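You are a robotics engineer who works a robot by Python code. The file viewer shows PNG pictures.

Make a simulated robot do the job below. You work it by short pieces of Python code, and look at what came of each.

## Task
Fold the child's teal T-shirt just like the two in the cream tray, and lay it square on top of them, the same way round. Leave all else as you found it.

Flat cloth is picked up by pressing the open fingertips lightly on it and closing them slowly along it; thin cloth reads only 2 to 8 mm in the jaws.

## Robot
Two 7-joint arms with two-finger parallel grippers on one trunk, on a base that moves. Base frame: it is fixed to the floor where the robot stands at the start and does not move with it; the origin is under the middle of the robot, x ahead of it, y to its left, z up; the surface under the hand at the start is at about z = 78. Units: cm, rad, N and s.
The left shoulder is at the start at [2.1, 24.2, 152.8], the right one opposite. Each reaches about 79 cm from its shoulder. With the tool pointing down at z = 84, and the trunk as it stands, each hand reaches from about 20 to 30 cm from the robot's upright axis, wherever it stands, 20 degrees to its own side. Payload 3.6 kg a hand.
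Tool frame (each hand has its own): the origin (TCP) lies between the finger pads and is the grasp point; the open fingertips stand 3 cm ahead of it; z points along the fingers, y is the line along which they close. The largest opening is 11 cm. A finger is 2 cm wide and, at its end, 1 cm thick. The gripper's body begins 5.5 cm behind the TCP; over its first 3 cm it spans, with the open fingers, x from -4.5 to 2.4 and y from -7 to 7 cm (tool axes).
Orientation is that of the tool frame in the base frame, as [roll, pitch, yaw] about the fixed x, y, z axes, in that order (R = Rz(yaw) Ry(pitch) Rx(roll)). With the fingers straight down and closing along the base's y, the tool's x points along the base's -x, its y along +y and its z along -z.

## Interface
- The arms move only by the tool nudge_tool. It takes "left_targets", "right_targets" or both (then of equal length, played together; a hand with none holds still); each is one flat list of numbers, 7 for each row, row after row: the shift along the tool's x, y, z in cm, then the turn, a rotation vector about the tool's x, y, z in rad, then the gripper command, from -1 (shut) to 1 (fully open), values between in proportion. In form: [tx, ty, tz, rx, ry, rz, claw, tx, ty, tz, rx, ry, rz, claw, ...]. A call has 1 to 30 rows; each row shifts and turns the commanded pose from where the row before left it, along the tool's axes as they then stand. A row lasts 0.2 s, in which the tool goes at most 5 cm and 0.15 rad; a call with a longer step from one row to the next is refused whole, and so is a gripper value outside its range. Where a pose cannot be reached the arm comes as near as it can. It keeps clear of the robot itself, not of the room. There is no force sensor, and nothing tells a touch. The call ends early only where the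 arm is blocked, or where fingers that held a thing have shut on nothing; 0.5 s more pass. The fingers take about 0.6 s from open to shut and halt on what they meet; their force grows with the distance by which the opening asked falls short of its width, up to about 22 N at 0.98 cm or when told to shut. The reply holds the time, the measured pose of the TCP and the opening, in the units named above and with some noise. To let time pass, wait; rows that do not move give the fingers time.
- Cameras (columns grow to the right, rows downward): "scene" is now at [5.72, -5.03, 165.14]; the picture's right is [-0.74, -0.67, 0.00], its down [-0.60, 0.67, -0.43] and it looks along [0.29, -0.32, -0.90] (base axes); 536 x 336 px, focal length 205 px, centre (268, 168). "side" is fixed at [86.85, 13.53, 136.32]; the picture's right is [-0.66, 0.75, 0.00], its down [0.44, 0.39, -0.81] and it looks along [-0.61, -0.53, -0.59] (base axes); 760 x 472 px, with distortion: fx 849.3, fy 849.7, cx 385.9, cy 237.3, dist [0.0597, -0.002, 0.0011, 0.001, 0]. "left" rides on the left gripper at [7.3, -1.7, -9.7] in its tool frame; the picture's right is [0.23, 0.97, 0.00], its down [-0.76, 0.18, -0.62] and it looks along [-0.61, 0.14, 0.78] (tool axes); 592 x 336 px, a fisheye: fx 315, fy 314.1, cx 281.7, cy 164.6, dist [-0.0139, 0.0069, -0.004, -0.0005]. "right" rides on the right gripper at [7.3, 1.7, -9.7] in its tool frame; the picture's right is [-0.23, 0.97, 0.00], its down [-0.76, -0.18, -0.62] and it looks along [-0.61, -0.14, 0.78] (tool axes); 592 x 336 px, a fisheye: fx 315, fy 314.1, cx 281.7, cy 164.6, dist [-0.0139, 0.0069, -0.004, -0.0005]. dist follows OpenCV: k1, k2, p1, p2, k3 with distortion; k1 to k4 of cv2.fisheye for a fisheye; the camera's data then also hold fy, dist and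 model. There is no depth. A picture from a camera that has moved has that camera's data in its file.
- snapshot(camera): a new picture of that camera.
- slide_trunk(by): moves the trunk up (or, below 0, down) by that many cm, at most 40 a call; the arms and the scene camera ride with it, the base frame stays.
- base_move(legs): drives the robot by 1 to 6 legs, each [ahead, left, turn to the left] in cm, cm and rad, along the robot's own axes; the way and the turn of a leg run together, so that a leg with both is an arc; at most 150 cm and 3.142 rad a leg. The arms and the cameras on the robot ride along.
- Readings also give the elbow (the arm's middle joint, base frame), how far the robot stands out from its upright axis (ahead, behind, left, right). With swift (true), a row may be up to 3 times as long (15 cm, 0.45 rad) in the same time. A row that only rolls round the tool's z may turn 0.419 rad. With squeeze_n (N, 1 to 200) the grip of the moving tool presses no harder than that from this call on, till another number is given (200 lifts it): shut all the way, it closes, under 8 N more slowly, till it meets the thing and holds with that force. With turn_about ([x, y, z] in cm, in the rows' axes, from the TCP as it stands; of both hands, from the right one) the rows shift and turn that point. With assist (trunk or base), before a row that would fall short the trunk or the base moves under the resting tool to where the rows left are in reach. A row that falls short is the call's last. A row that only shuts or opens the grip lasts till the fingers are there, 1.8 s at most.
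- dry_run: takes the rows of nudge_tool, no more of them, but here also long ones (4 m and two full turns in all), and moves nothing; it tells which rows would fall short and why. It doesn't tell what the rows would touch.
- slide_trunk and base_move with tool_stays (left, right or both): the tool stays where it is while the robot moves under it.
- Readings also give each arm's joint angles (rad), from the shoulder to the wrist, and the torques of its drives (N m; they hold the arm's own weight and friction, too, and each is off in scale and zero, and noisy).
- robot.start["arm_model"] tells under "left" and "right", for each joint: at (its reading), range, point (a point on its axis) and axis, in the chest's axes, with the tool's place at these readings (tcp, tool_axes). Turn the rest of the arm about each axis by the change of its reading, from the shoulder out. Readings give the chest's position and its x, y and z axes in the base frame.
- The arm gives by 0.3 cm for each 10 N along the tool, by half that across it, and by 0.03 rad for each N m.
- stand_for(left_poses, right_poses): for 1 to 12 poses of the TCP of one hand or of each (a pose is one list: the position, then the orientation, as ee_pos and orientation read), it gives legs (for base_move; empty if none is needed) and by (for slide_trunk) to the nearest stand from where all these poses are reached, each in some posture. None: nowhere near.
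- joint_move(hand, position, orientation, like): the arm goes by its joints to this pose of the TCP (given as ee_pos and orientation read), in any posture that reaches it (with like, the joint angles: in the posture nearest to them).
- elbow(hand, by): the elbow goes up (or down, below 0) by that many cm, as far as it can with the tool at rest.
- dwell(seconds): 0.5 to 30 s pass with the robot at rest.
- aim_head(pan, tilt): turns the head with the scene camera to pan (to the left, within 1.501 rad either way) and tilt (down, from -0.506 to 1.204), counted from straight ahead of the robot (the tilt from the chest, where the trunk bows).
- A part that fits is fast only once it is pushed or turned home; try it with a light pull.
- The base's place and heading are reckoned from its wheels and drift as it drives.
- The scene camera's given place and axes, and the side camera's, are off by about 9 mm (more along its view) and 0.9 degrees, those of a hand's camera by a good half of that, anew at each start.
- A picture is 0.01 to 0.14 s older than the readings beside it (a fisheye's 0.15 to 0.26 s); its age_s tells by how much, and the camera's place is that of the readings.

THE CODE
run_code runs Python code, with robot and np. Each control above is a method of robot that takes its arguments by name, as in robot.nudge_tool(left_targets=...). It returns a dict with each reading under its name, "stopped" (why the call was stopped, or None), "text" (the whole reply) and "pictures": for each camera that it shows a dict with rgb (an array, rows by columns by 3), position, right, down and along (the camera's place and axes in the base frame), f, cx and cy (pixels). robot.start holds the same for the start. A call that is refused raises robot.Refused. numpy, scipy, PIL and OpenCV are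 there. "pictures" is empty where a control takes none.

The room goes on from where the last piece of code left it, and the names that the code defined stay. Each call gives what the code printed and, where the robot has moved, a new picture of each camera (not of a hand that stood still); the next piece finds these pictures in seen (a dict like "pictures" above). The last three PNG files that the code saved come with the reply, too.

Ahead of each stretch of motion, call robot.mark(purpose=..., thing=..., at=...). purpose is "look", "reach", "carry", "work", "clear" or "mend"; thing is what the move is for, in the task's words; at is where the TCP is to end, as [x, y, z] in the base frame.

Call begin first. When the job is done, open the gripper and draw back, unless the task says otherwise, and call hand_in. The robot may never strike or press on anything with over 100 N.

Request:
begin()

```text
The code runs in /workdir/runs/start0.
t: 0.0
left_ee_pos: [34.32, -3.66, 102.01]
left_orientation: [3.138, -0.007, -3.137]
left_grip_width: 11.01
left_joint angles: [0.382, -0.143, -0.871, 1.175, 0.794, -1.862, 1.45]
left_joint torques: [8.33, -7.21, 0.7, 5.47, 0.06, -0.04, 0.04]
left_elbow: [15.2, 17.5, 125.11]
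right_ee_pos: [36.87, -42.49, 101.95]
right_orientation: [3.136, -0.002, -3.14]
right_grip_width: 11.01
right_joint angles: [0.552, 0.981, -1.127, 1.346, 1.468, -1.215, 0.691]
right_joint torques: [9.94, 8.44, 4.98, 2.26, 0.02, 0.02, 0.02]
right_elbow: [13.39, -48.6, 136.8]
trunk travel left (down, up): [-64.1, 12.2]
robot x, y, heading: [0.17, 0.13, -0.004]
stands out: [43.0, 27.0, 30.0, 56.0]
chest position: [0.15, -0.03, 152.82]
chest axes: [[1.0, 0.0, -0.0038], [0.0, 1.0, 0.0002], [0.0038, -0.0002, 1.0]]
head pan, tilt: [-0.836, 1.121]
at 0 s; pictures: scene, right, left, side
```

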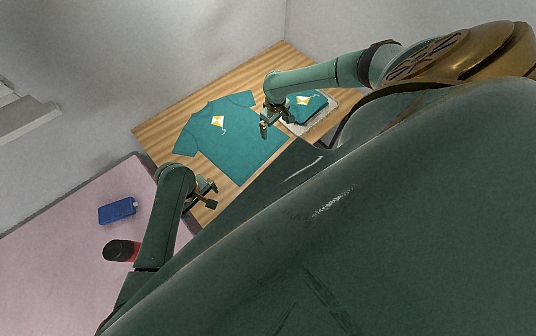

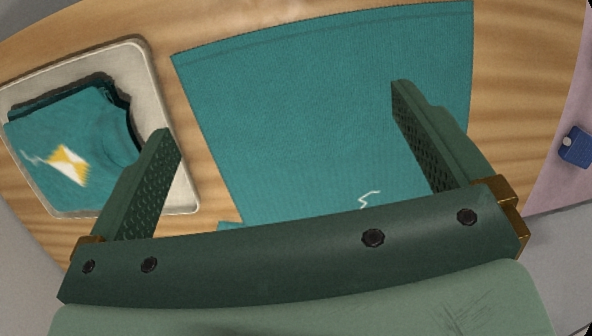

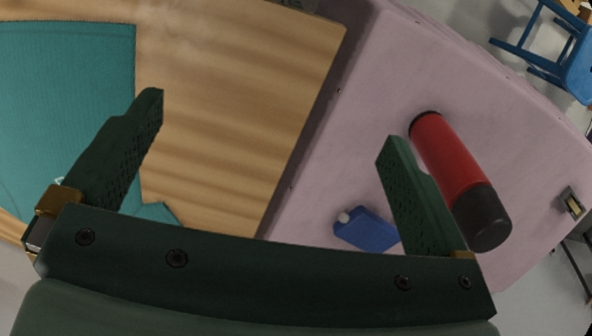

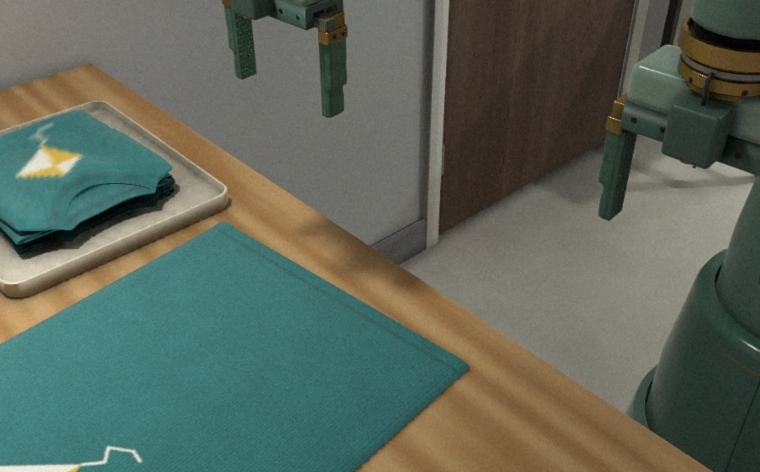

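```python
import numpy as np, cv2
from PIL import Image
S=robot.start
print(S.keys())
for k,p in S['pictures'].items():
    print(k,{a:(b if a!='rgb' else b.shape) for a,b in p.items()})
print(S['arm_model'])
def up(img,s,name,box=None):
    if box is not None:
        img=img[box[1]:box[3],box[0]:box[2]]
    Image.fromarray(cv2.resize(img,None,fx=s,fy=s,interpolation=cv2.INTER_CUBIC)).save(name)
up(S['pictures']['scene']['rgb'],6,'a.png',(120,30,360,230))
up(S['pictures']['side']['rgb'],4,'b.png',(0,70,260,320))
up(S['pictures']['right']['rgb'],5,'c.png',(0,20,230,240))
```

```text
dict_keys(['stopped', 'text', 't', 'left_ee_pos', 'left_orientation', 'left_grip_width', 'left_joint angles', 'left_joint torques', 'left_elbow', 'right_ee_pos', 'right_orientation', 'right_grip_width', 'right_joint angles', 'right_joint torques', 'right_elbow', 'trunk travel left (down, up)', 'robot x, y, heading', 'stands out', 'chest position', 'chest axes', 'head pan, tilt', 'pictures', 'arm_model'])
scene {'position': array([  5.72,  -5.03, 165.14]), 'right': array([-7.420e-01, -6.704e-01,  1.000e-04]), 'down': array([-0.6039,  0.6684, -0.4342]), 'along': array([ 0.291 , -0.3222, -0.9008]), 'f': 204.8, 'cx': 268.0, 'cy': 168.0, 'age_s': 0.038, 'rgb': (336, 536, 3)}
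right {'position': array([ 29.68, -40.8 , 111.58]), 'right': array([0.2242, 0.9745, 0.0043]), 'down': array([ 0.7638, -0.1784,  0.6202]), 'along': array([ 0.6052, -0.1358, -0.7844]), 'f': 315.0, 'cx': 281.7, 'cy': 164.6, 'fy': 314.1, 'dist': array([-0.0139,  0.0069, -0.004 , -0.0005]), 'model': 'fisheye', 'age_s': 0.206, 'rgb': (336, 592, 3)}
left {'position': array([ 27.04,  -5.45, 111.82]), 'right': array([-0.2336,  0.9724,  0.0044]), 'down': array([0.7657, 0.1811, 0.6172]), 'along': array([ 0.5993,  0.1475, -0.7868]), 'f': 315.0, 'cx': 281.7, 'cy': 164.6, 'fy': 314.1, 'dist': array([-0.0139,  0.0069, -0.004 , -0.0005]), 'model': 'fisheye', 'age_s': 0.245, 'rgb': (336, 592, 3)}
side {'position': array([ 86.85,  13.53, 136.32]), 'right': array([-0.661 ,  0.7504,  0.    ]), 'down': array([ 0.4433,  0.3904, -0.8069]), 'along': array([-0.6055, -0.5333, -0.5907]), 'f': 849.3, 'cx': 385.9, 'cy': 237.3, 'fy': 849.7, 'dist': array([ 0.0597, -0.002 ,  0.0011,  0.001 ,  0.    ]), 'model': 'radial', 'age_s': 0.128, 'rgb': (472, 760, 3)}
{'left': {'at': [0.38188, -0.14242, -0.87074, 1.17461, 0.79412, -1.86209, 1.45019], 'range': [[-1.15192, 2.96706], [-0.40143, 2.56563], [-2.56563, 2.56563], [0.03491, 2.51327], [-2.86234, 2.86234], [-2.86234, 2.86234], [-3.00197, 3.00197]], 'point': [[1.95, 17.4, 0.02], [1.95, 24.21, 0.02], [5.41, 22.87, -8.58], [15.1, 17.56, -27.64], [21.52, 11.09, -30.86], [34.37, -3.66, -31.63], [34.36, -3.64, -37.13]], 'axis': [[0.0, -1.0, 0.0002], [0.9278, 0.0001, 0.373], [-0.3692, 0.1422, 0.9184], [-0.7437, -0.6378, -0.2002], [-0.6566, 0.7532, 0.0395], [-0.8574, -0.1098, 0.5028], [0.0035, -0.0032, 1.0]], 'slides': [False, False, False, False, False, False, False], 'tcp': [34.31, -3.6, -50.63], 'tool_axes': [[-1.0, -0.0047, 0.0035], [-0.0047, 1.0, 0.0032], [-0.0035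, 0.0032, -1.0]]}, 'right': {'at': [0.5524, 0.98122, -1.12678, 1.34547, 1.46782, -1.21405, 0.6908], 'range': [[-1.15192, 2.96706], [-0.40143, 2.56563], [-2.56563, 2.56563], [0.03491, 2.51327], [-2.86234, 2.86234], [-2.86234, 2.86234], [-3.00197, 3.00197]], 'point': [[1.95, -17.33, 0.03], [1.95, -24.14, 0.03], [4.69, -31.92, -4.4], [13.28, -48.61, -15.93], [21.04, -48.5, -21.7], [36.81, -42.55, -31.66], [36.82, -42.52, -37.16]], 'axis': [[0.0, -1.0, 0.0002], [-0.8511, -0.0001, -0.525], [0.2919, -0.8312, -0.4731], [0.5812, -0.2387, 0.778], [0.8056, 0.3036, -0.5087], [0.5536, -0.6639, -0.5028], [0.002, 0.0056, -1.0]], 'slides': [False, False, False, False, False, False, False], 'tcp': [36.85, -42.45, -50.66], 'tool_axes': [[-1.0, -0.0012, -0.002], [-0.0012, 1.0, 0.0056], [0.002, 0.0056, -1.0]]}}
at 0 s; pictures: a.png, b.png, c.png
```

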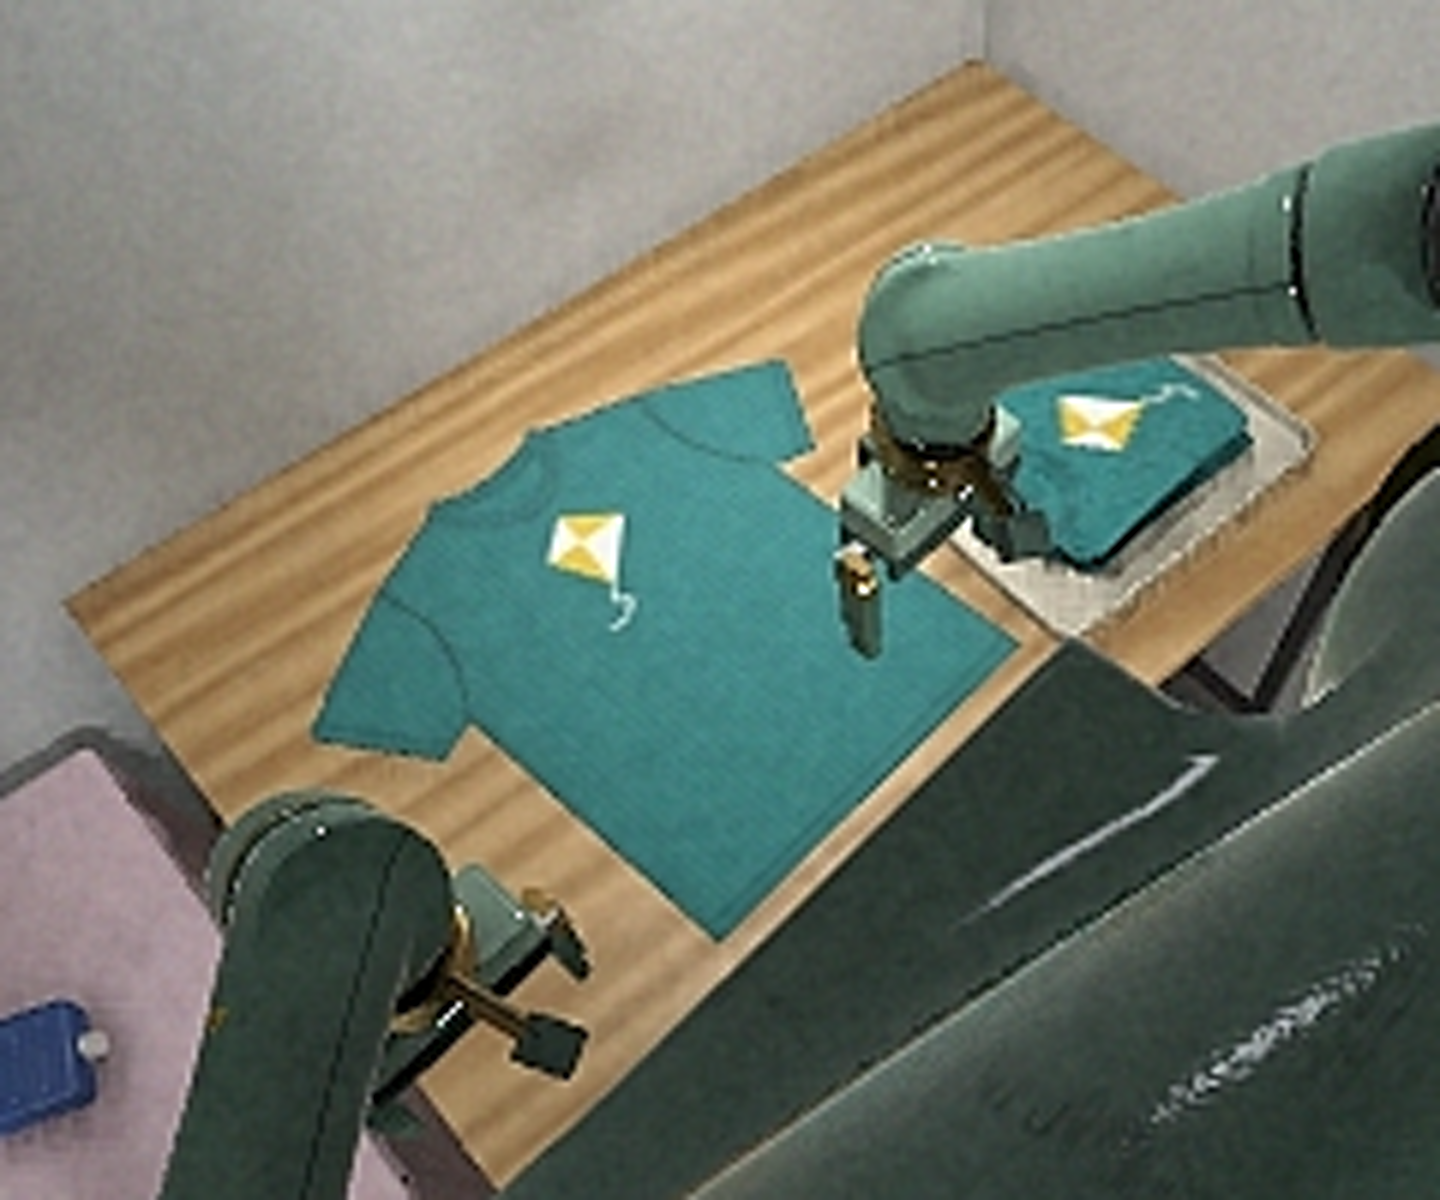

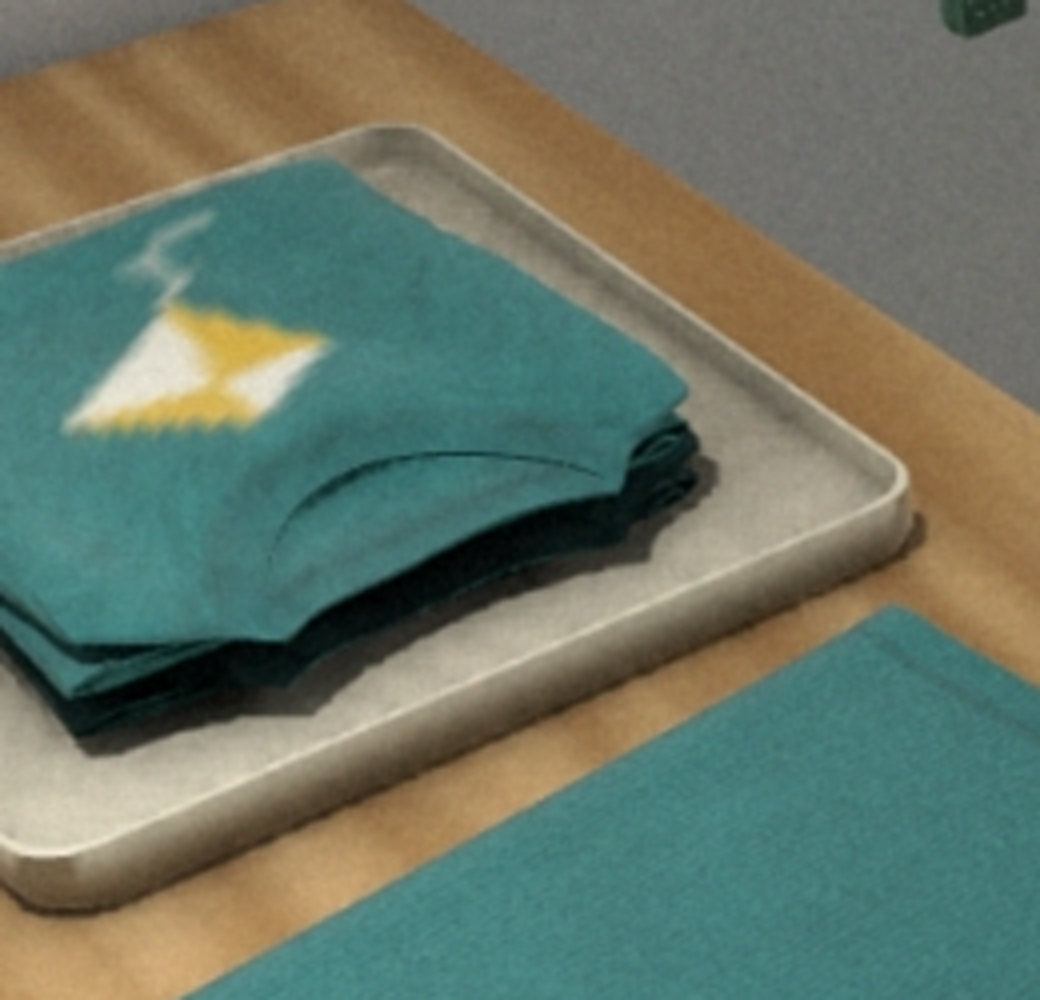

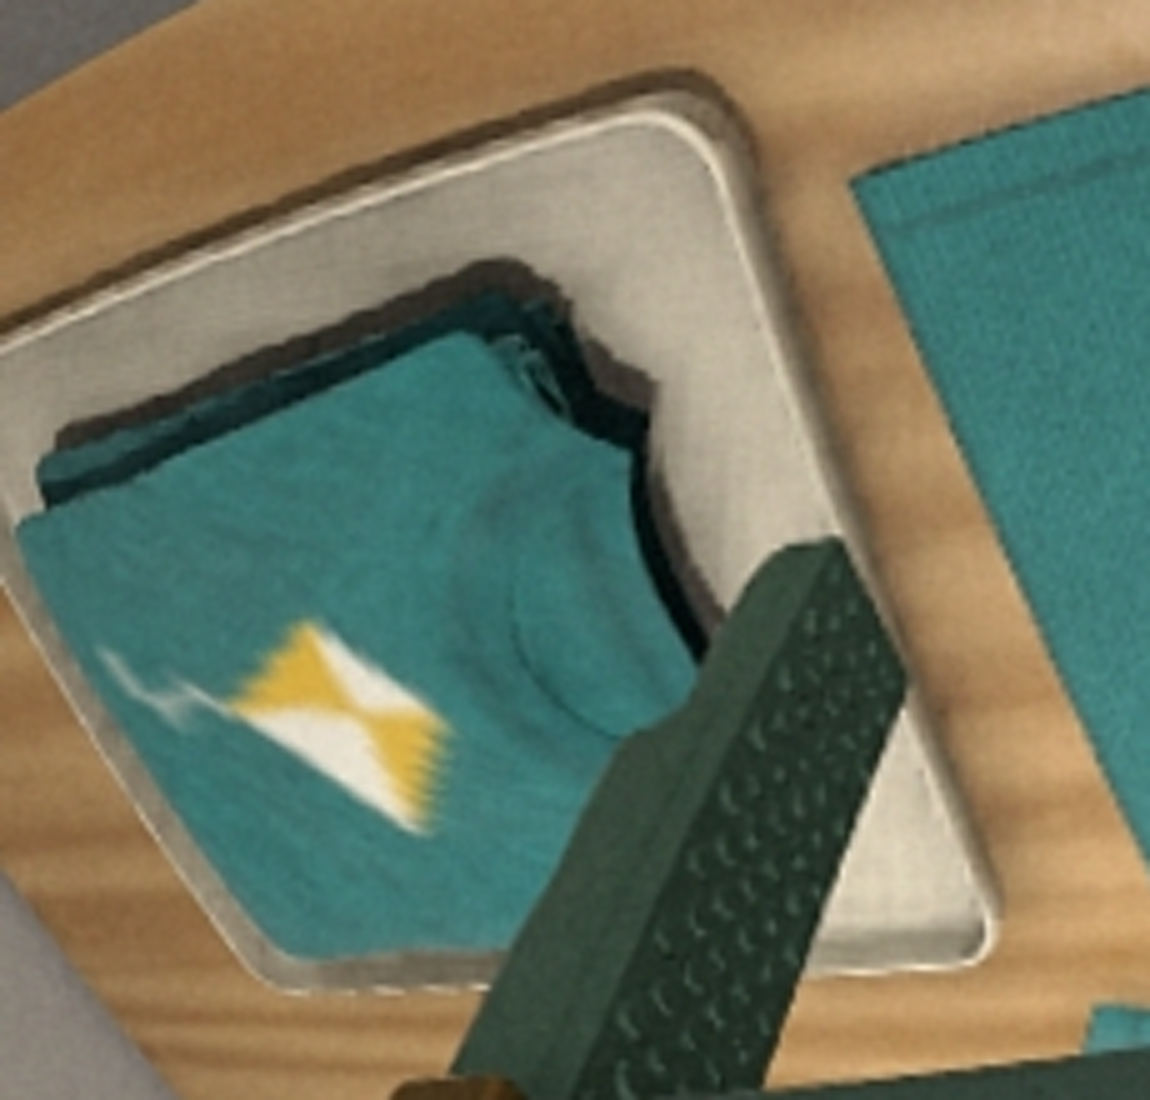

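```python
def proj(p,P):
    P=np.asarray(P,float); sh=P.shape[:-1]; P=P.reshape(-1,3)
    d=P-p['position']; X=d@p['right'];Y=d@p['down'];Z=d@p['along']
    f=p['f'];fy=p.get('fy',f);m=p.get('model')
    if m=='fisheye':
        r=np.hypot(X,Y);th=np.arctan2(r,Z);k=p['dist']
        td=th*(1+k[0]*th**2+k[1]*th**4+k[2]*th**6+k[3]*th**8)
        x=X/np.maximum(r,1e-9)*td;y=Y/np.maximum(r,1e-9)*td
        bad=th>1.4
    else:
        bad=Z<=0;Z=np.maximum(Z,1e-6)
        x=X/Z;y=Y/Z
        if m=='radial':
            k=p['dist'];r2=x*x+y*y;c=1+k[0]*r2+k[1]*r2**2+k[4]*r2**3
            bad=bad|(r2>1)
            x,y=x*c+2*k[2]*x*y+k[3]*(r2+2*x*x),y*c+k[2]*(r2+2*y*y)+2*k[3]*x*y
    u=f*x+p['cx'];v=fy*y+p['cy'];u[bad]=-1e4
    return np.stack([u,v],-1).reshape(sh+(2,))
def ray(p,uv):
    f=p['f'];fy=p.get('fy',f);m=p.get('model')
    K=np.array([[f,0,p['cx']],[0,fy,p['cy']],[0,0,1.]])
    pt=np.array(uv,float).reshape(1,1,2)
    if m=='fisheye': x,y=cv2.fisheye.undistortPoints(pt,K,np.array(p['dist'],float)).ravel()
    elif m=='radial': x,y=cv2.undistortPoints(pt,K,np.array(p['dist'],float)).ravel()
    else: x,y=(uv[0]-p['cx'])/f,(uv[1]-p['cy'])/f
    d=x*p['right']+y*p['down']+p['along'];return d/np.linalg.norm(d)
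def back(p,uv,z=78):
    d=ray(p,uv);return p['position']+d*(z-p['position'][2])/d[2]
def tri(obs):
    A=np.zeros((3,3));b=np.zeros(3)
    for p,uv in obs:
        d=ray(p,uv);M=np.eye(3)-np.outer(d,d);A+=M;b+=M@p['position']
    X=np.linalg.solve(A,b)
    return X,[np.round(proj(p,X)-np.array(uv),1) for p,uv in obs]
def ortho(p,z=78,xr=(20,95),yr=(-95,15),s=10,grid=True,step=10):
    # picture: up=+x, right=-y
    xs=xr[1]-np.arange(int((xr[1]-xr[0])*s))/s; ys=yr[1]-np.arange(int((yr[1]-yr[0])*s))/s
    X,Y=np.meshgrid(xs,ys,indexing='ij')
    uv=proj(p,np.stack([X,Y,np.full_like(X,z)],-1)).astype(np.float32)
    im=cv2.remap(np.ascontiguousarray(p['rgb']),uv[...,0],uv[...,1],cv2.INTER_CUBIC)
    if grid:
        o=im.copy()
        for x in range(int(np.ceil(xr[0]/step)*step),int(xr[1])+1,step):
            r=int((xr[1]-x)*s);cv2.line(o,(0,r),(o.shape[1],r),(255,255,255),1)
        for y in range(int(np.ceil(yr[0]/step)*step),int(yr[1])+1,step):
            c=int((yr[1]-y)*s);cv2.line(o,(c,0),(c,o.shape[0]),(255,255,255),1)
        im=cv2.addWeighted(im,.7,o,.3,0)
        for x in range(int(np.ceil(xr[0]/step)*step),int(xr[1])+1,step):
            cv2.putText(im,str(x),(2,int((xr[1]-x)*s)-2),0,.45,(255,255,0),1)
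        for y in range(int(np.ceil(yr[0]/step)*step),int(yr[1])+1,step):
            cv2.putText(im,str(y),(int((yr[1]-y)*s)+2,12),0,.45,(255,255,0),1)
    return im
def sv(im,n): Image.fromarray(im).save(n)
P0=S['pictures']
sv(ortho(P0['scene'],xr=(15,100),yr=(-110,15)),'a.png')
sv(ortho(P0['side'],xr=(15,100),yr=(-110,15)),'b.png')
sv(ortho(P0['right'],xr=(15,100),yr=(-110,15)),'c.png')
```

```text
at 0 s; pictures: a.png, b.png, c.png
```

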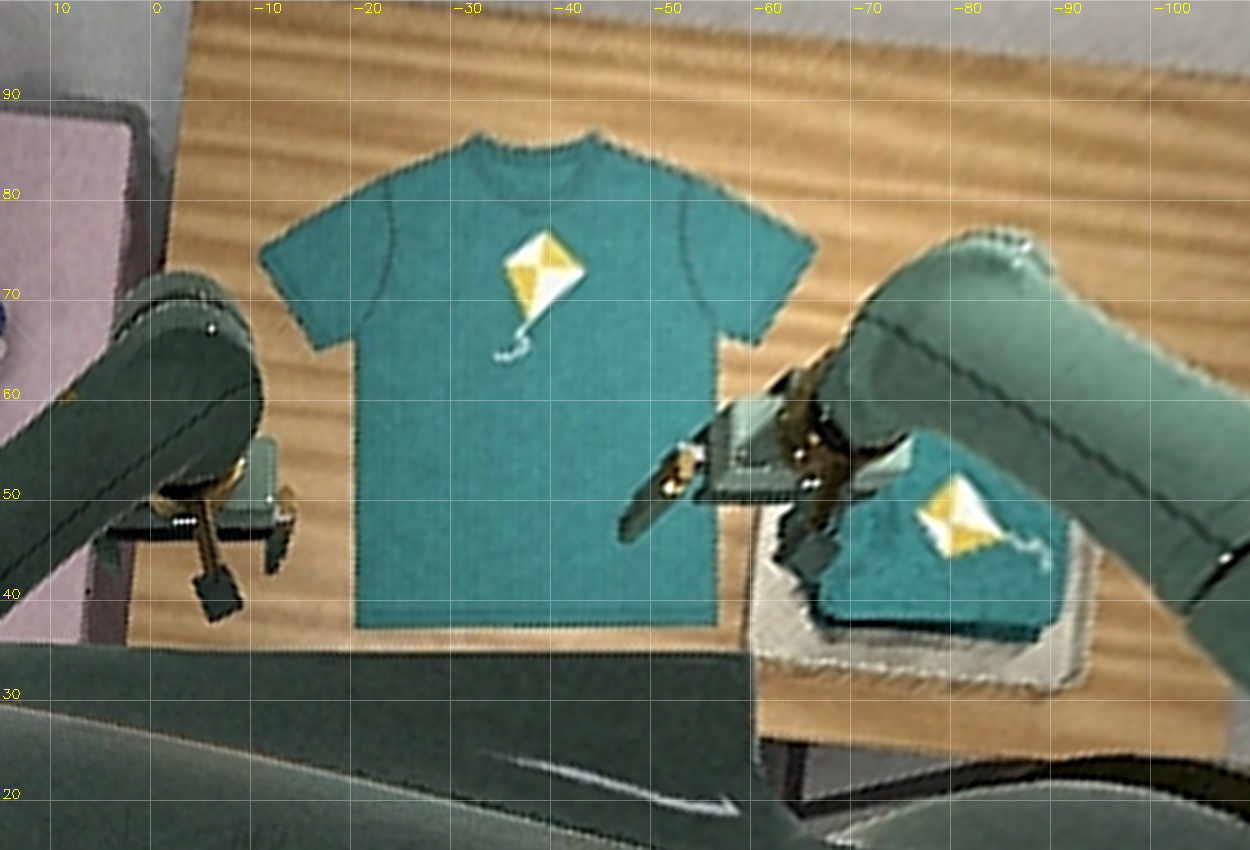

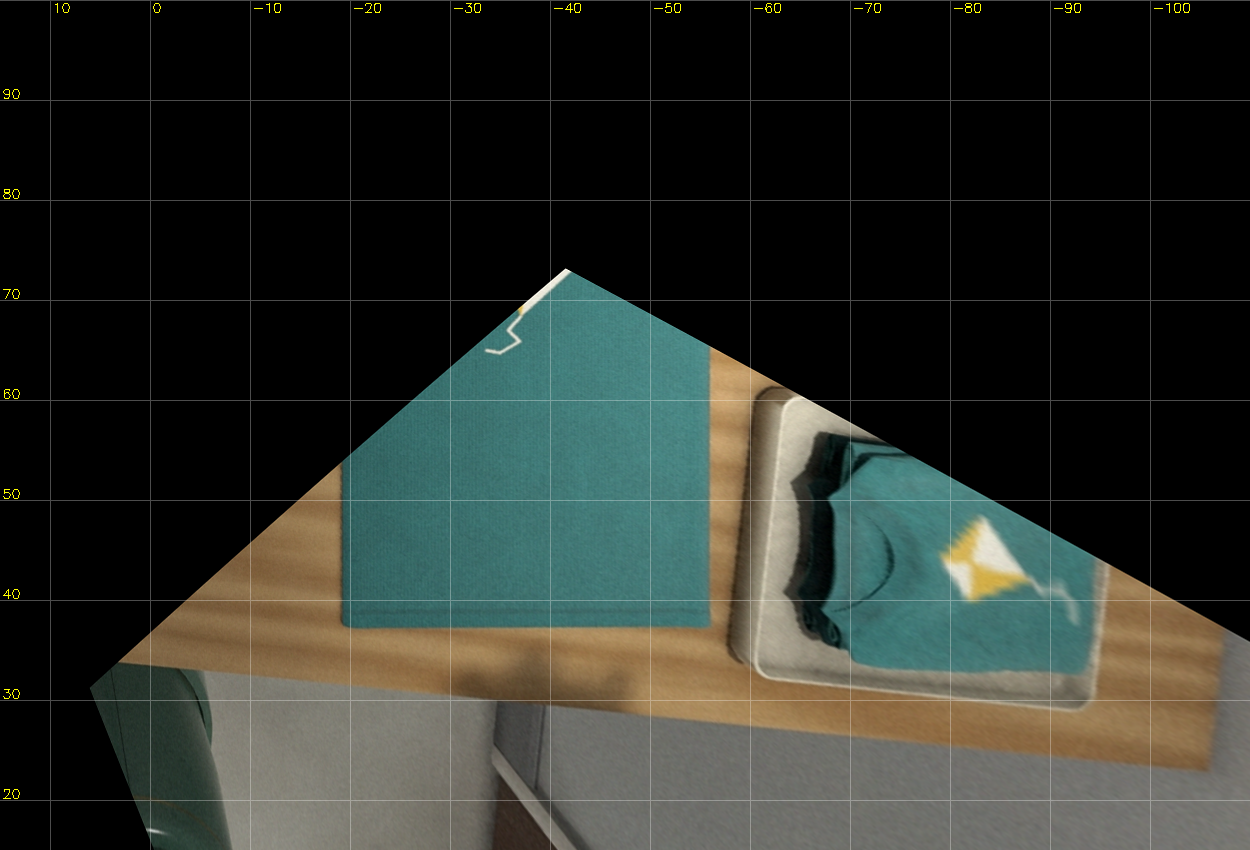

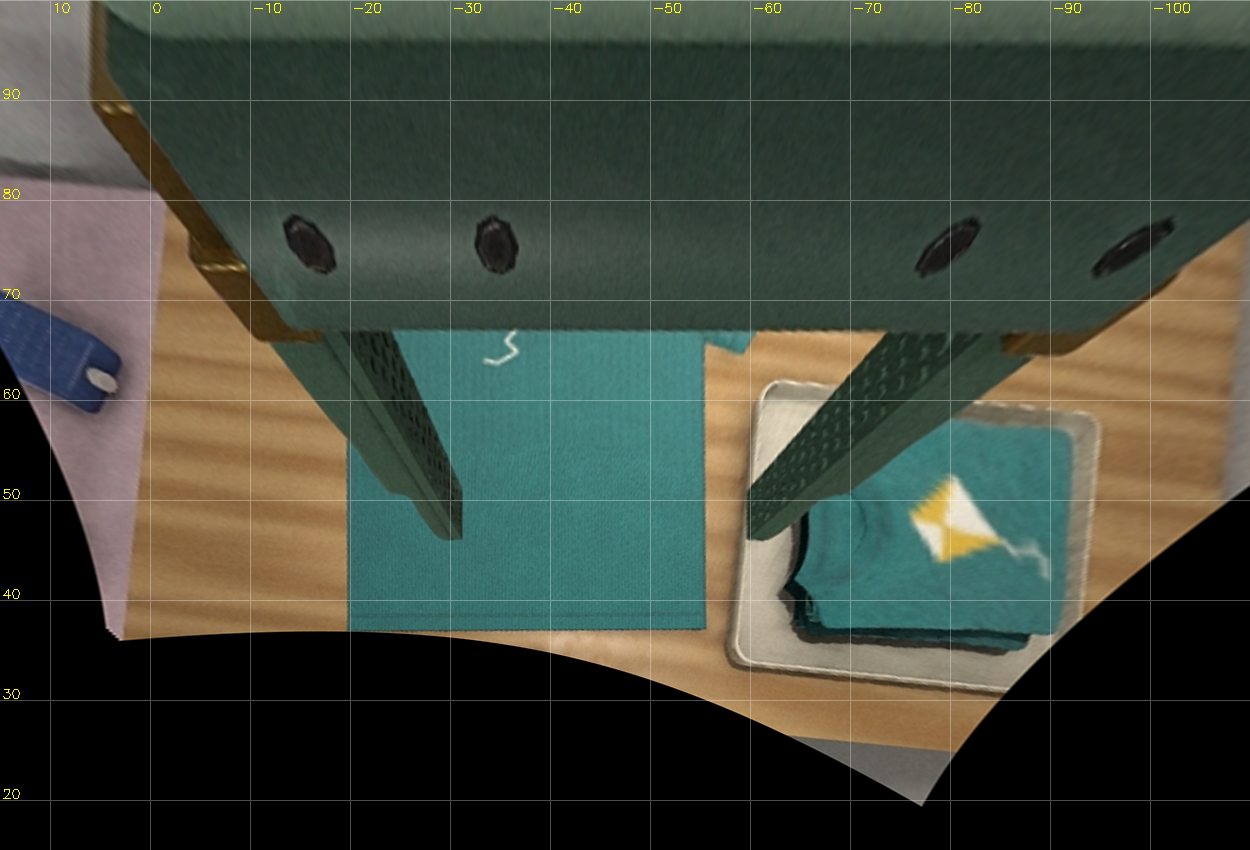

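```python
def snap(c,n=1):
    ims=[];
    for i in range(n):
        r=robot.snapshot(camera=c);p=r['pictures'][c];ims.append(p['rgb'].astype(np.float32))
    p=dict(p);p['rgb']=np.clip(np.mean(ims,0),0,255).astype(np.uint8);p['f32']=np.mean(ims,0);return p
A={c:snap(c,6) for c in ['side','right','scene','left']}
def gam(im,g=0.55): return (255*(im/255.)**g).astype(np.uint8)
up(gam(A['side']['f32']),6,'a.png',(0,90,240,300))
up(gam(A['right']['f32']),7,'b.png',(0,50,180,225))
for x in [45,60,70,80,86]:
    print(x,robot.stand_for(left_poses=[[x,-24,81,np.pi,0,np.pi]],right_poses=[[x,-52,81,np.pi,0,np.pi]]))
```

```text
45 {'stopped': None, 'text': 'legs: [[7.5, -7.5, 0.0]]\nby: -50.0', 'legs': [[7.5, -7.5, 0.0]], 'by': -50.0, 'pictures': {}}
60 {'stopped': None, 'text': 'legs: [[15.0, -22.5, 0.0]]\nby: -40.0', 'legs': [[15.0, -22.5, 0.0]], 'by': -40.0, 'pictures': {}}
70 {'stopped': None, 'text': 'legs: [[22.5, -30.0, 0.0]]\nby: -40.0', 'legs': [[22.5, -30.0, 0.0]], 'by': -40.0, 'pictures': {}}
80 {'stopped': None, 'text': 'legs: [[22.5, -30.0, 0.0]]\nby: -40.0', 'legs': [[22.5, -30.0, 0.0]], 'by': -40.0, 'pictures': {}}
86 {'stopped': None, 'text': 'legs: None\nby: None', 'legs': None, 'by': None, 'pictures': {}}
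at 0 s; pictures: scene, side, a.png, b.png
```

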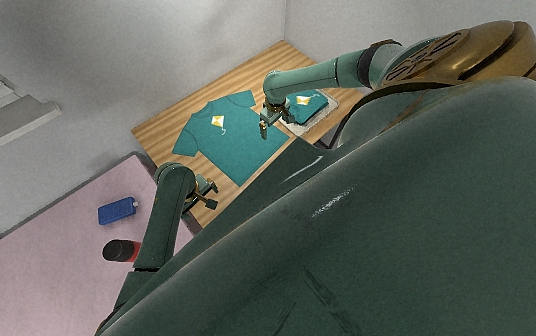

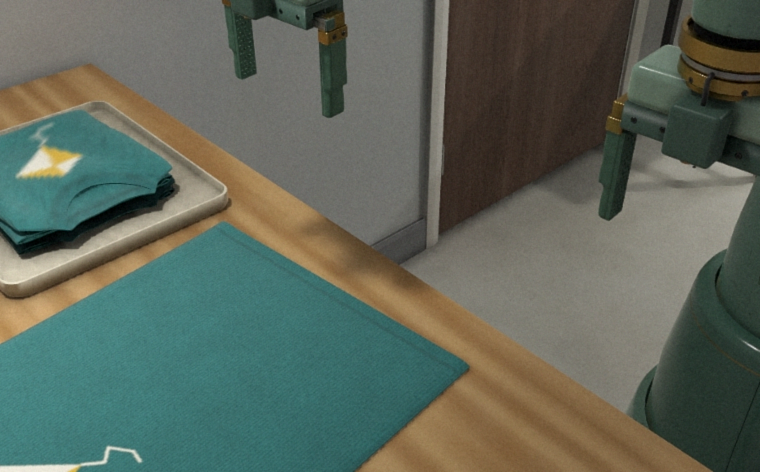

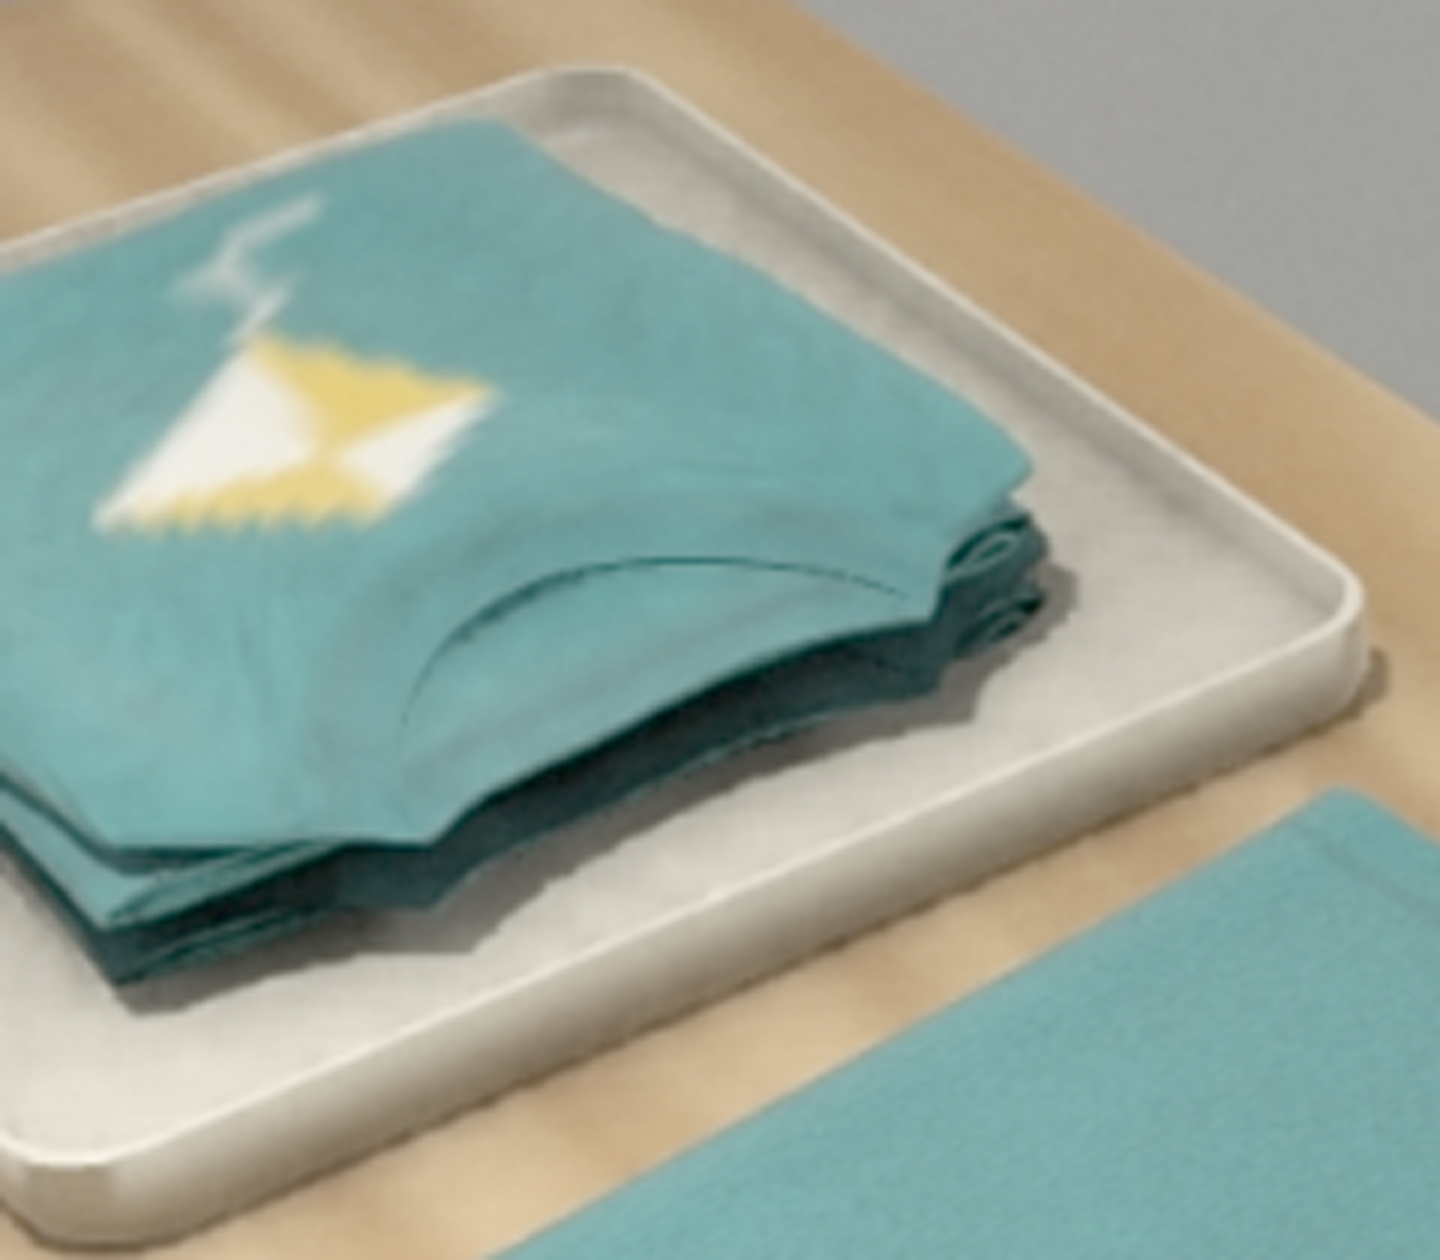

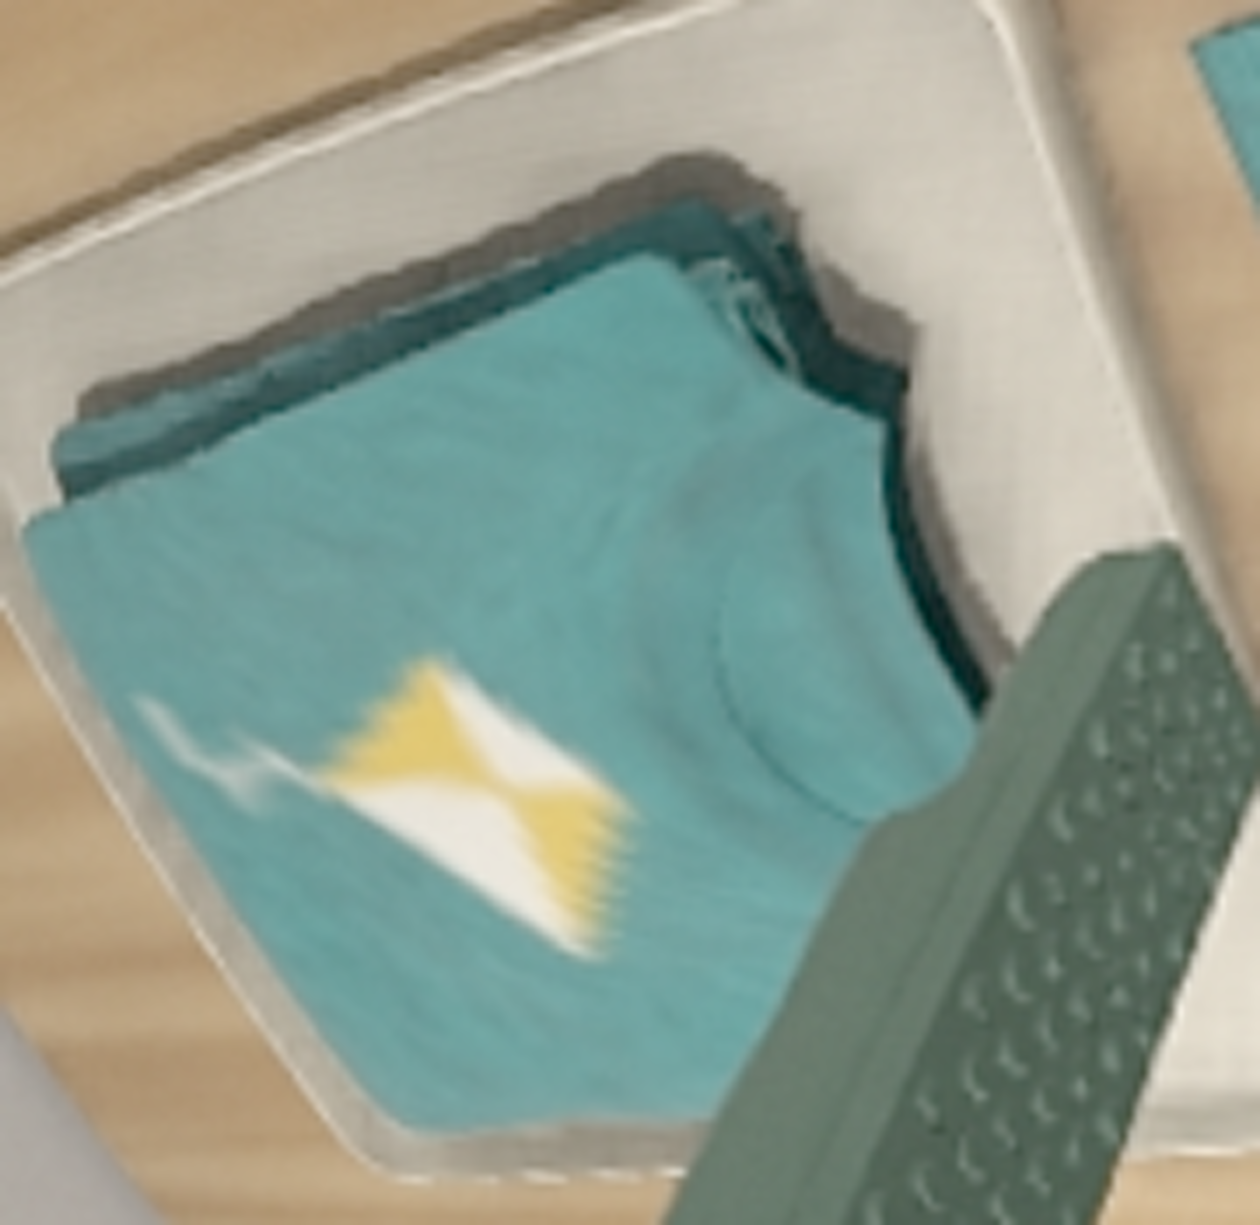

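```python
def px(q,s,o): return ((q[0]+.5)/s-.5+o[0],(q[1]+.5)/s-.5+o[1])
sd={'neckN':(935,615),'shN':(1030,468),'foldN':(490,120),'kl':(497,393),'kr':(95,525),'kt':(378,520),'kb':(255,335),'kc':(325,455),'hemR':(1340,783),'tail':(322,195)}
rt={'neckN':(885,420),'shN':(655,255),'foldN':(25,525),'kl':(435,655),'kr':(595,960),'kt':(632,810),'kb':(315,778),'kc':(500,787),'hemR':(1190,45),'tail':(135,695)}
for k in sd:
    X,e=tri([(A['side'],px(sd[k],6,(0,90))),(A['right'],px(rt[k],7,(0,50)))]);print(k,X.round(2),e)
for z in (81,82):
  print(z,'neckF',back(A['side'],px((432,845),6,(0,90)),z).round(1),'shF',back(A['side'],px((115,845),6,(0,90)),z).round(1),'foldF',back(A['right'],px((410,1130),7,(0,50)),z).round(1))
sv(ortho(A['left'],xr=(15,100),yr=(-70,40)),'a.png')
sv(np.hstack([ortho(A['side'],z=81.5,xr=(28,64),yr=(-96,-56),s=18,step=5),ortho(A['right'],z=81.5,xr=(28,64),yr=(-96,-56),s=18,step=5)]),'b.png')
up(gam(A['scene']['f32'],.7),3,'c.png')
```

```text
neckN [ 41.23 -62.72  80.77] [array([2.3, 1.7]), array([-1.6,  2.1])]
shN [ 36.85 -65.4   81.06] [array([2.2, 1.7]), array([-1.7,  2.2])]
foldN [ 36.1  -85.97  81.34] [array([2.1, 2.8]), array([-1.8,  2.1])]
kl [ 42.61 -75.61  81.25] [array([2.3, 2.5]), array([-1.7,  2.1])]
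kr [ 50.78 -76.89  81.26] [array([2.6, 3. ]), array([-1.7,  2.2])]
kt [ 47.13 -72.66  81.52] [array([2.2, 2.3]), array([-1.5,  1.9])]
kb [ 44.49 -81.81  81.04] [array([2.1, 2.6]), array([-1.5,  1.9])]
kc [ 46.1  -76.48  80.97] [array([2.3, 2.6]), array([-1.6,  2. ])]
hemR [ 37.32 -55.72  78.04] [array([1.7, 0.7]), array([-1.1,  1.5])]
tail [ 40.75 -85.17  81.67] [array([1.8, 2.4]), array([-1.4,  1.7])]
81 neckF [ 52.2 -63.4  81. ] shF [ 56.  -67.7  81. ] foldF [ 54.5 -87.   81. ]
82 neckF [ 52.8 -62.   82. ] shF [ 56.5 -66.3  82. ] foldF [ 53.7 -85.5  82. ]
at 0 s; pictures: a.png, b.png, c.png
```

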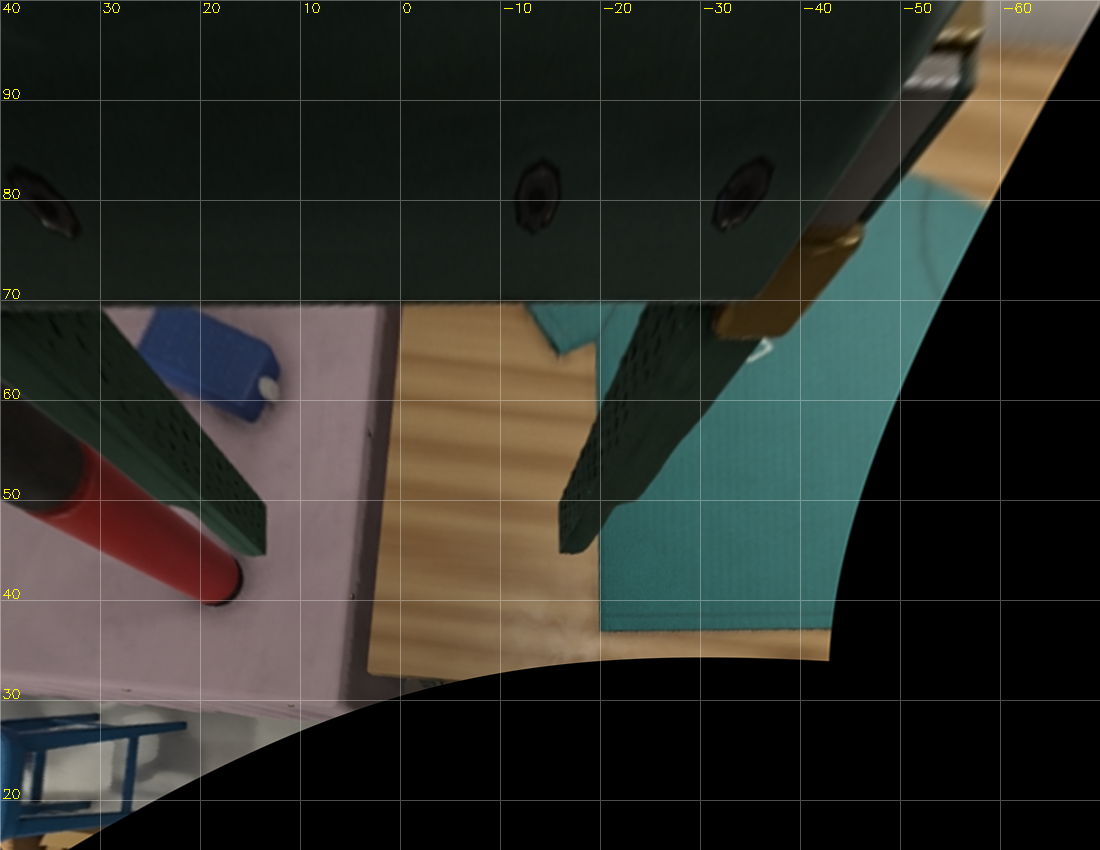

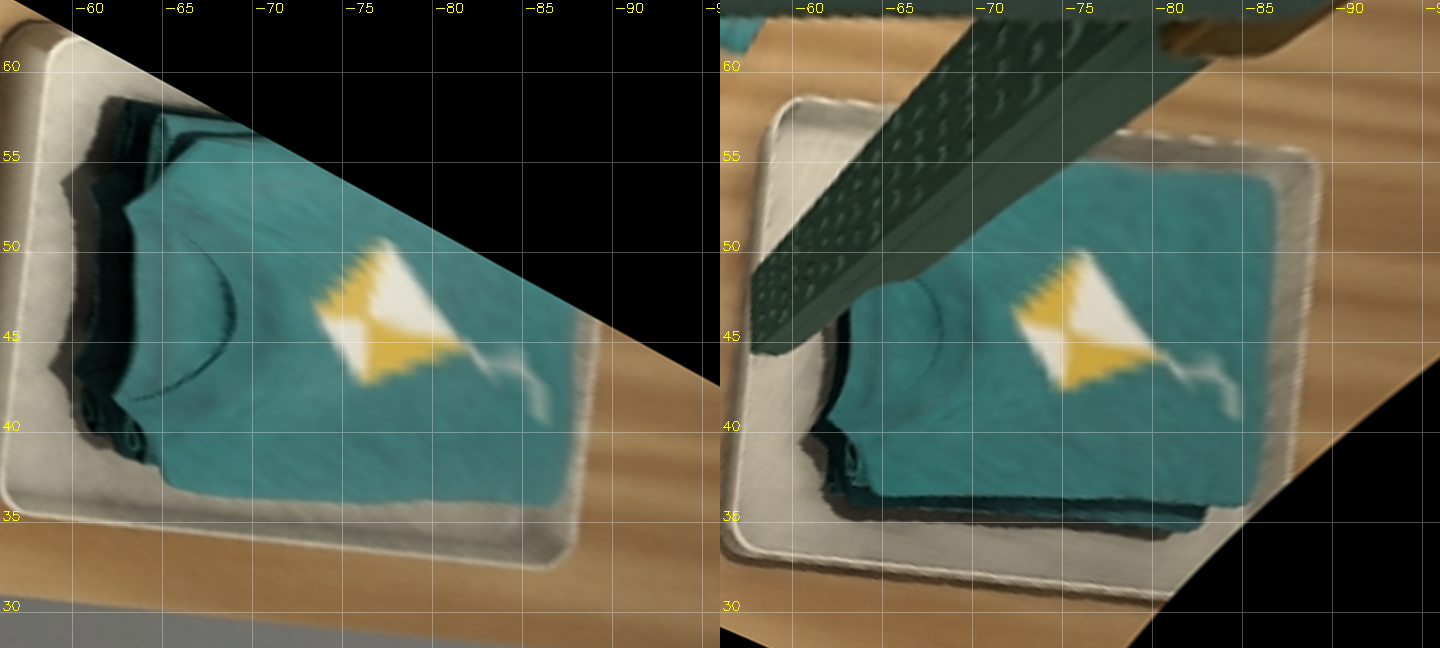

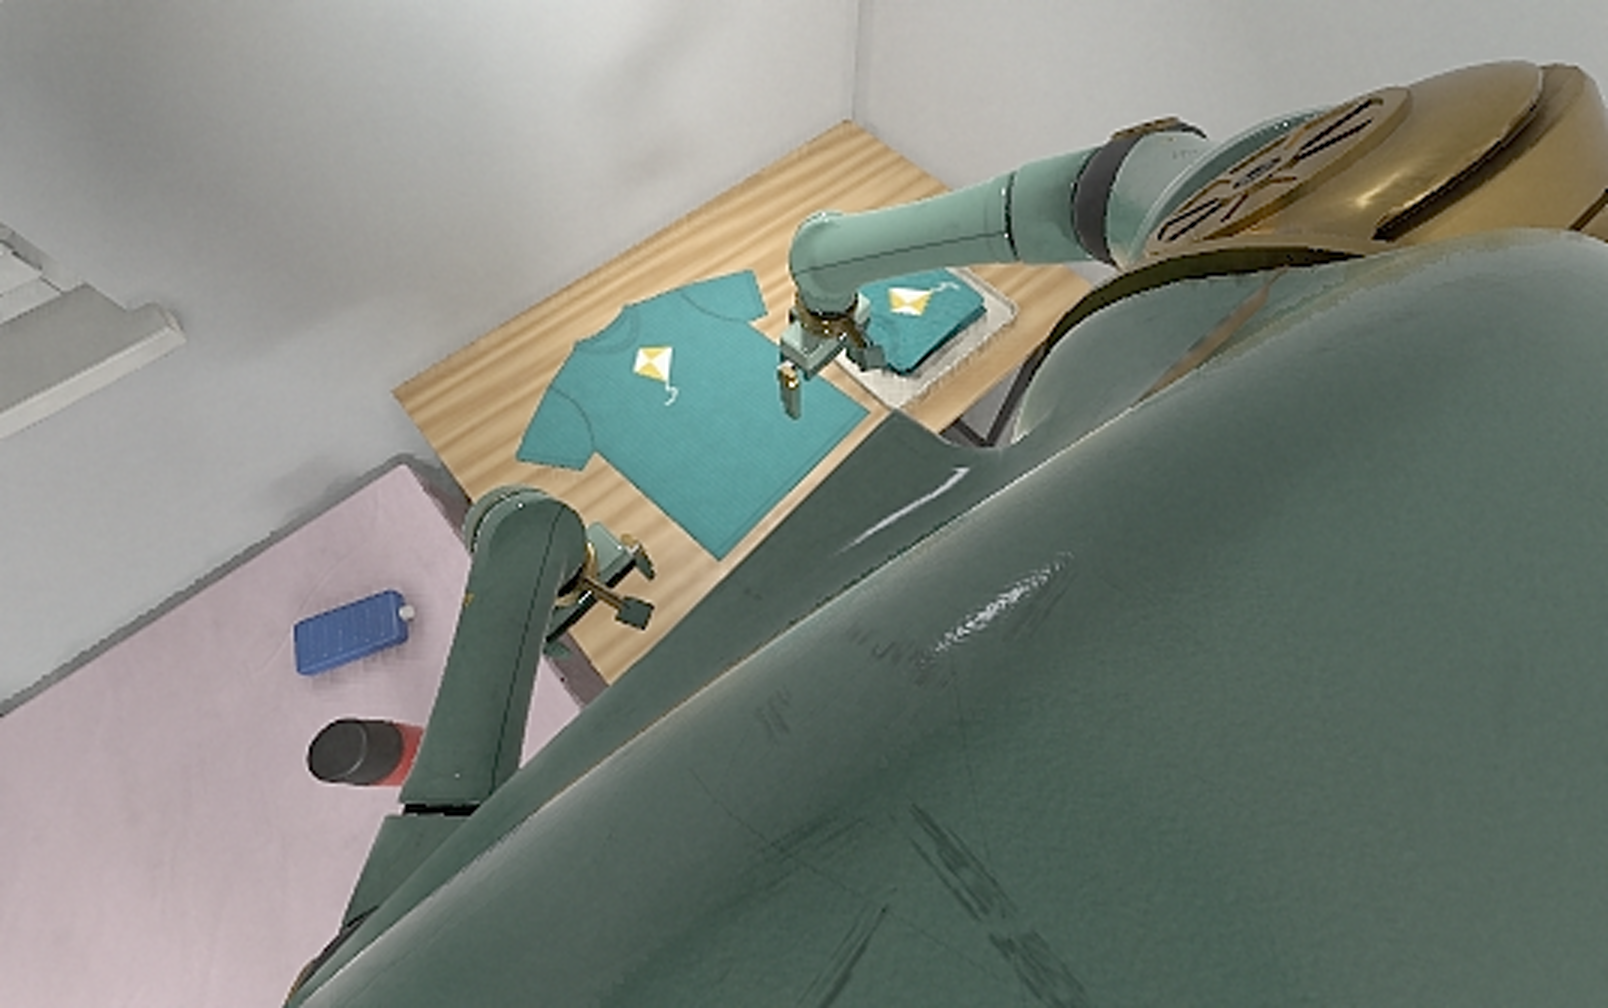

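```python
D=[np.pi,0,np.pi]
def sf(L=None,R=None):
    k={}
    if L:k['left_poses']=L
    if R:k['right_poses']=R
    r=robot.stand_for(**k);return r['legs'],r['by']
for x in [60,65,70,75,80,85,90,100]:
    print(x,sf(R=[[x,-24,81]+D]), sf(L=[[x,24,81]+D]))
for y in [70,80,90,100,120]:
    print('y',y,sf(L=[[-10,y,81]+D]))
from scipy.spatial.transform import Rotation as Rot
def Rm(o): return Rot.from_euler('xyz',o).as_matrix()
def rowto(p0,R0,p1,R1,g): return list(R0.T@(np.array(p1)-p0))+list(Rot.from_matrix(R0.T@R1).as_rotvec())+[g]
p0=np.array(S['right_ee_pos']);R0=Rm(S['right_orientation'])
for x in [45,55,60,65,70,75,85]:
    print(x,robot.dry_run(right_targets=rowto(p0,R0,[x,-24,81],Rm(D),1))['text'])
```

```text
60 ([], -50.0) ([], -50.0)
65 ([], -60.0) ([], -60.0)
70 ([[0.0, 0.0, 0.262]], -60.0) ([[0.0, 0.0, -0.262]], -60.0)
75 ([[7.5, -7.5, 0.0], [0.0, 0.0, 0.262]], -50.0) ([[7.5, -7.5, 0.0], [0.0, 0.0, -0.524]], -50.0)
80 ([[7.5, -7.5, 0.0], [0.0, 0.0, 0.524]], -50.0) ([[7.5, -7.5, 0.0], [0.0, 0.0, -0.524]], -50.0)
85 ([[15.0, -22.5, 0.0], [0.0, 0.0, 1.047]], -40.0) ([[7.5, -7.5, 0.0], [0.0, 0.0, -0.524]], -50.0)
90 ([[15.0, -22.5, 0.0], [0.0, 0.0, 1.047]], -40.0) (None, None)
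100 (None, None) (None, None)
y 70 ([[0.0, 0.0, 0.262]], -40.0)
y 80 ([[0.0, 0.0, 0.524]], -60.0)
y 90 (None, None)
y 100 (None, None)
y 120 (None, None)
45 right hand would fall short: row 1 (row 1: the arm is stretched; short by 11.0 cm and 0.0 rad; the last pose is in reach with the trunk moved by -20.0 cm; with assist the robot looks for a place from which the rows are in reach)
55 right hand would fall short: row 1 (row 1: the arm is stretched; short by 18.4 cm and 0.0 rad; the last pose is in reach with the trunk moved by -30.0 cm; with assist the robot looks for a place from which the rows are in reach)
60 right hand would fall short: row 1 (row 1: the arm is stretched; short by 22.1 cm and 0.0 rad; the last pose is in reach with the trunk moved by -35.0 cm; with assist the robot looks for a place from which the rows are in reach)
65 right hand would fall short: row 1 (row 1: the arm is stretched; short by 26.0 cm and 0.0 rad; the last pose is in reach with the trunk moved by -45.0 cm; with assist the robot looks for a place from which the rows are in reach)
70 right hand would fall short: row 1 (row 1: the arm is stretched; short by 30.1 cm and 0.0 rad; the last pose is in reach with the trunk moved by -55.0 cm; with assist the robot looks for a place from which the rows are in reach)
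75 right hand would fall short: row 1 (row 1: the arm is stretched; short by 34.2 cm and 0.0 rad; the last pose is in reach with the trunk moved by -55.0 cm; with assist the robot looks for a place from which the rows are in reach)
85 right hand would fall short: row 1 (row 1: the arm is stretched; short by 42.9 cm and 0.0 rad; no clear posture reaches the last pose from here; it does with the base 30.0 cm ahead and 0.0 to the left and the trunk moved by -30.0; with assist the robot looks for a place from which the rows are in reach)
at 0 s; pictures: scene, side
```

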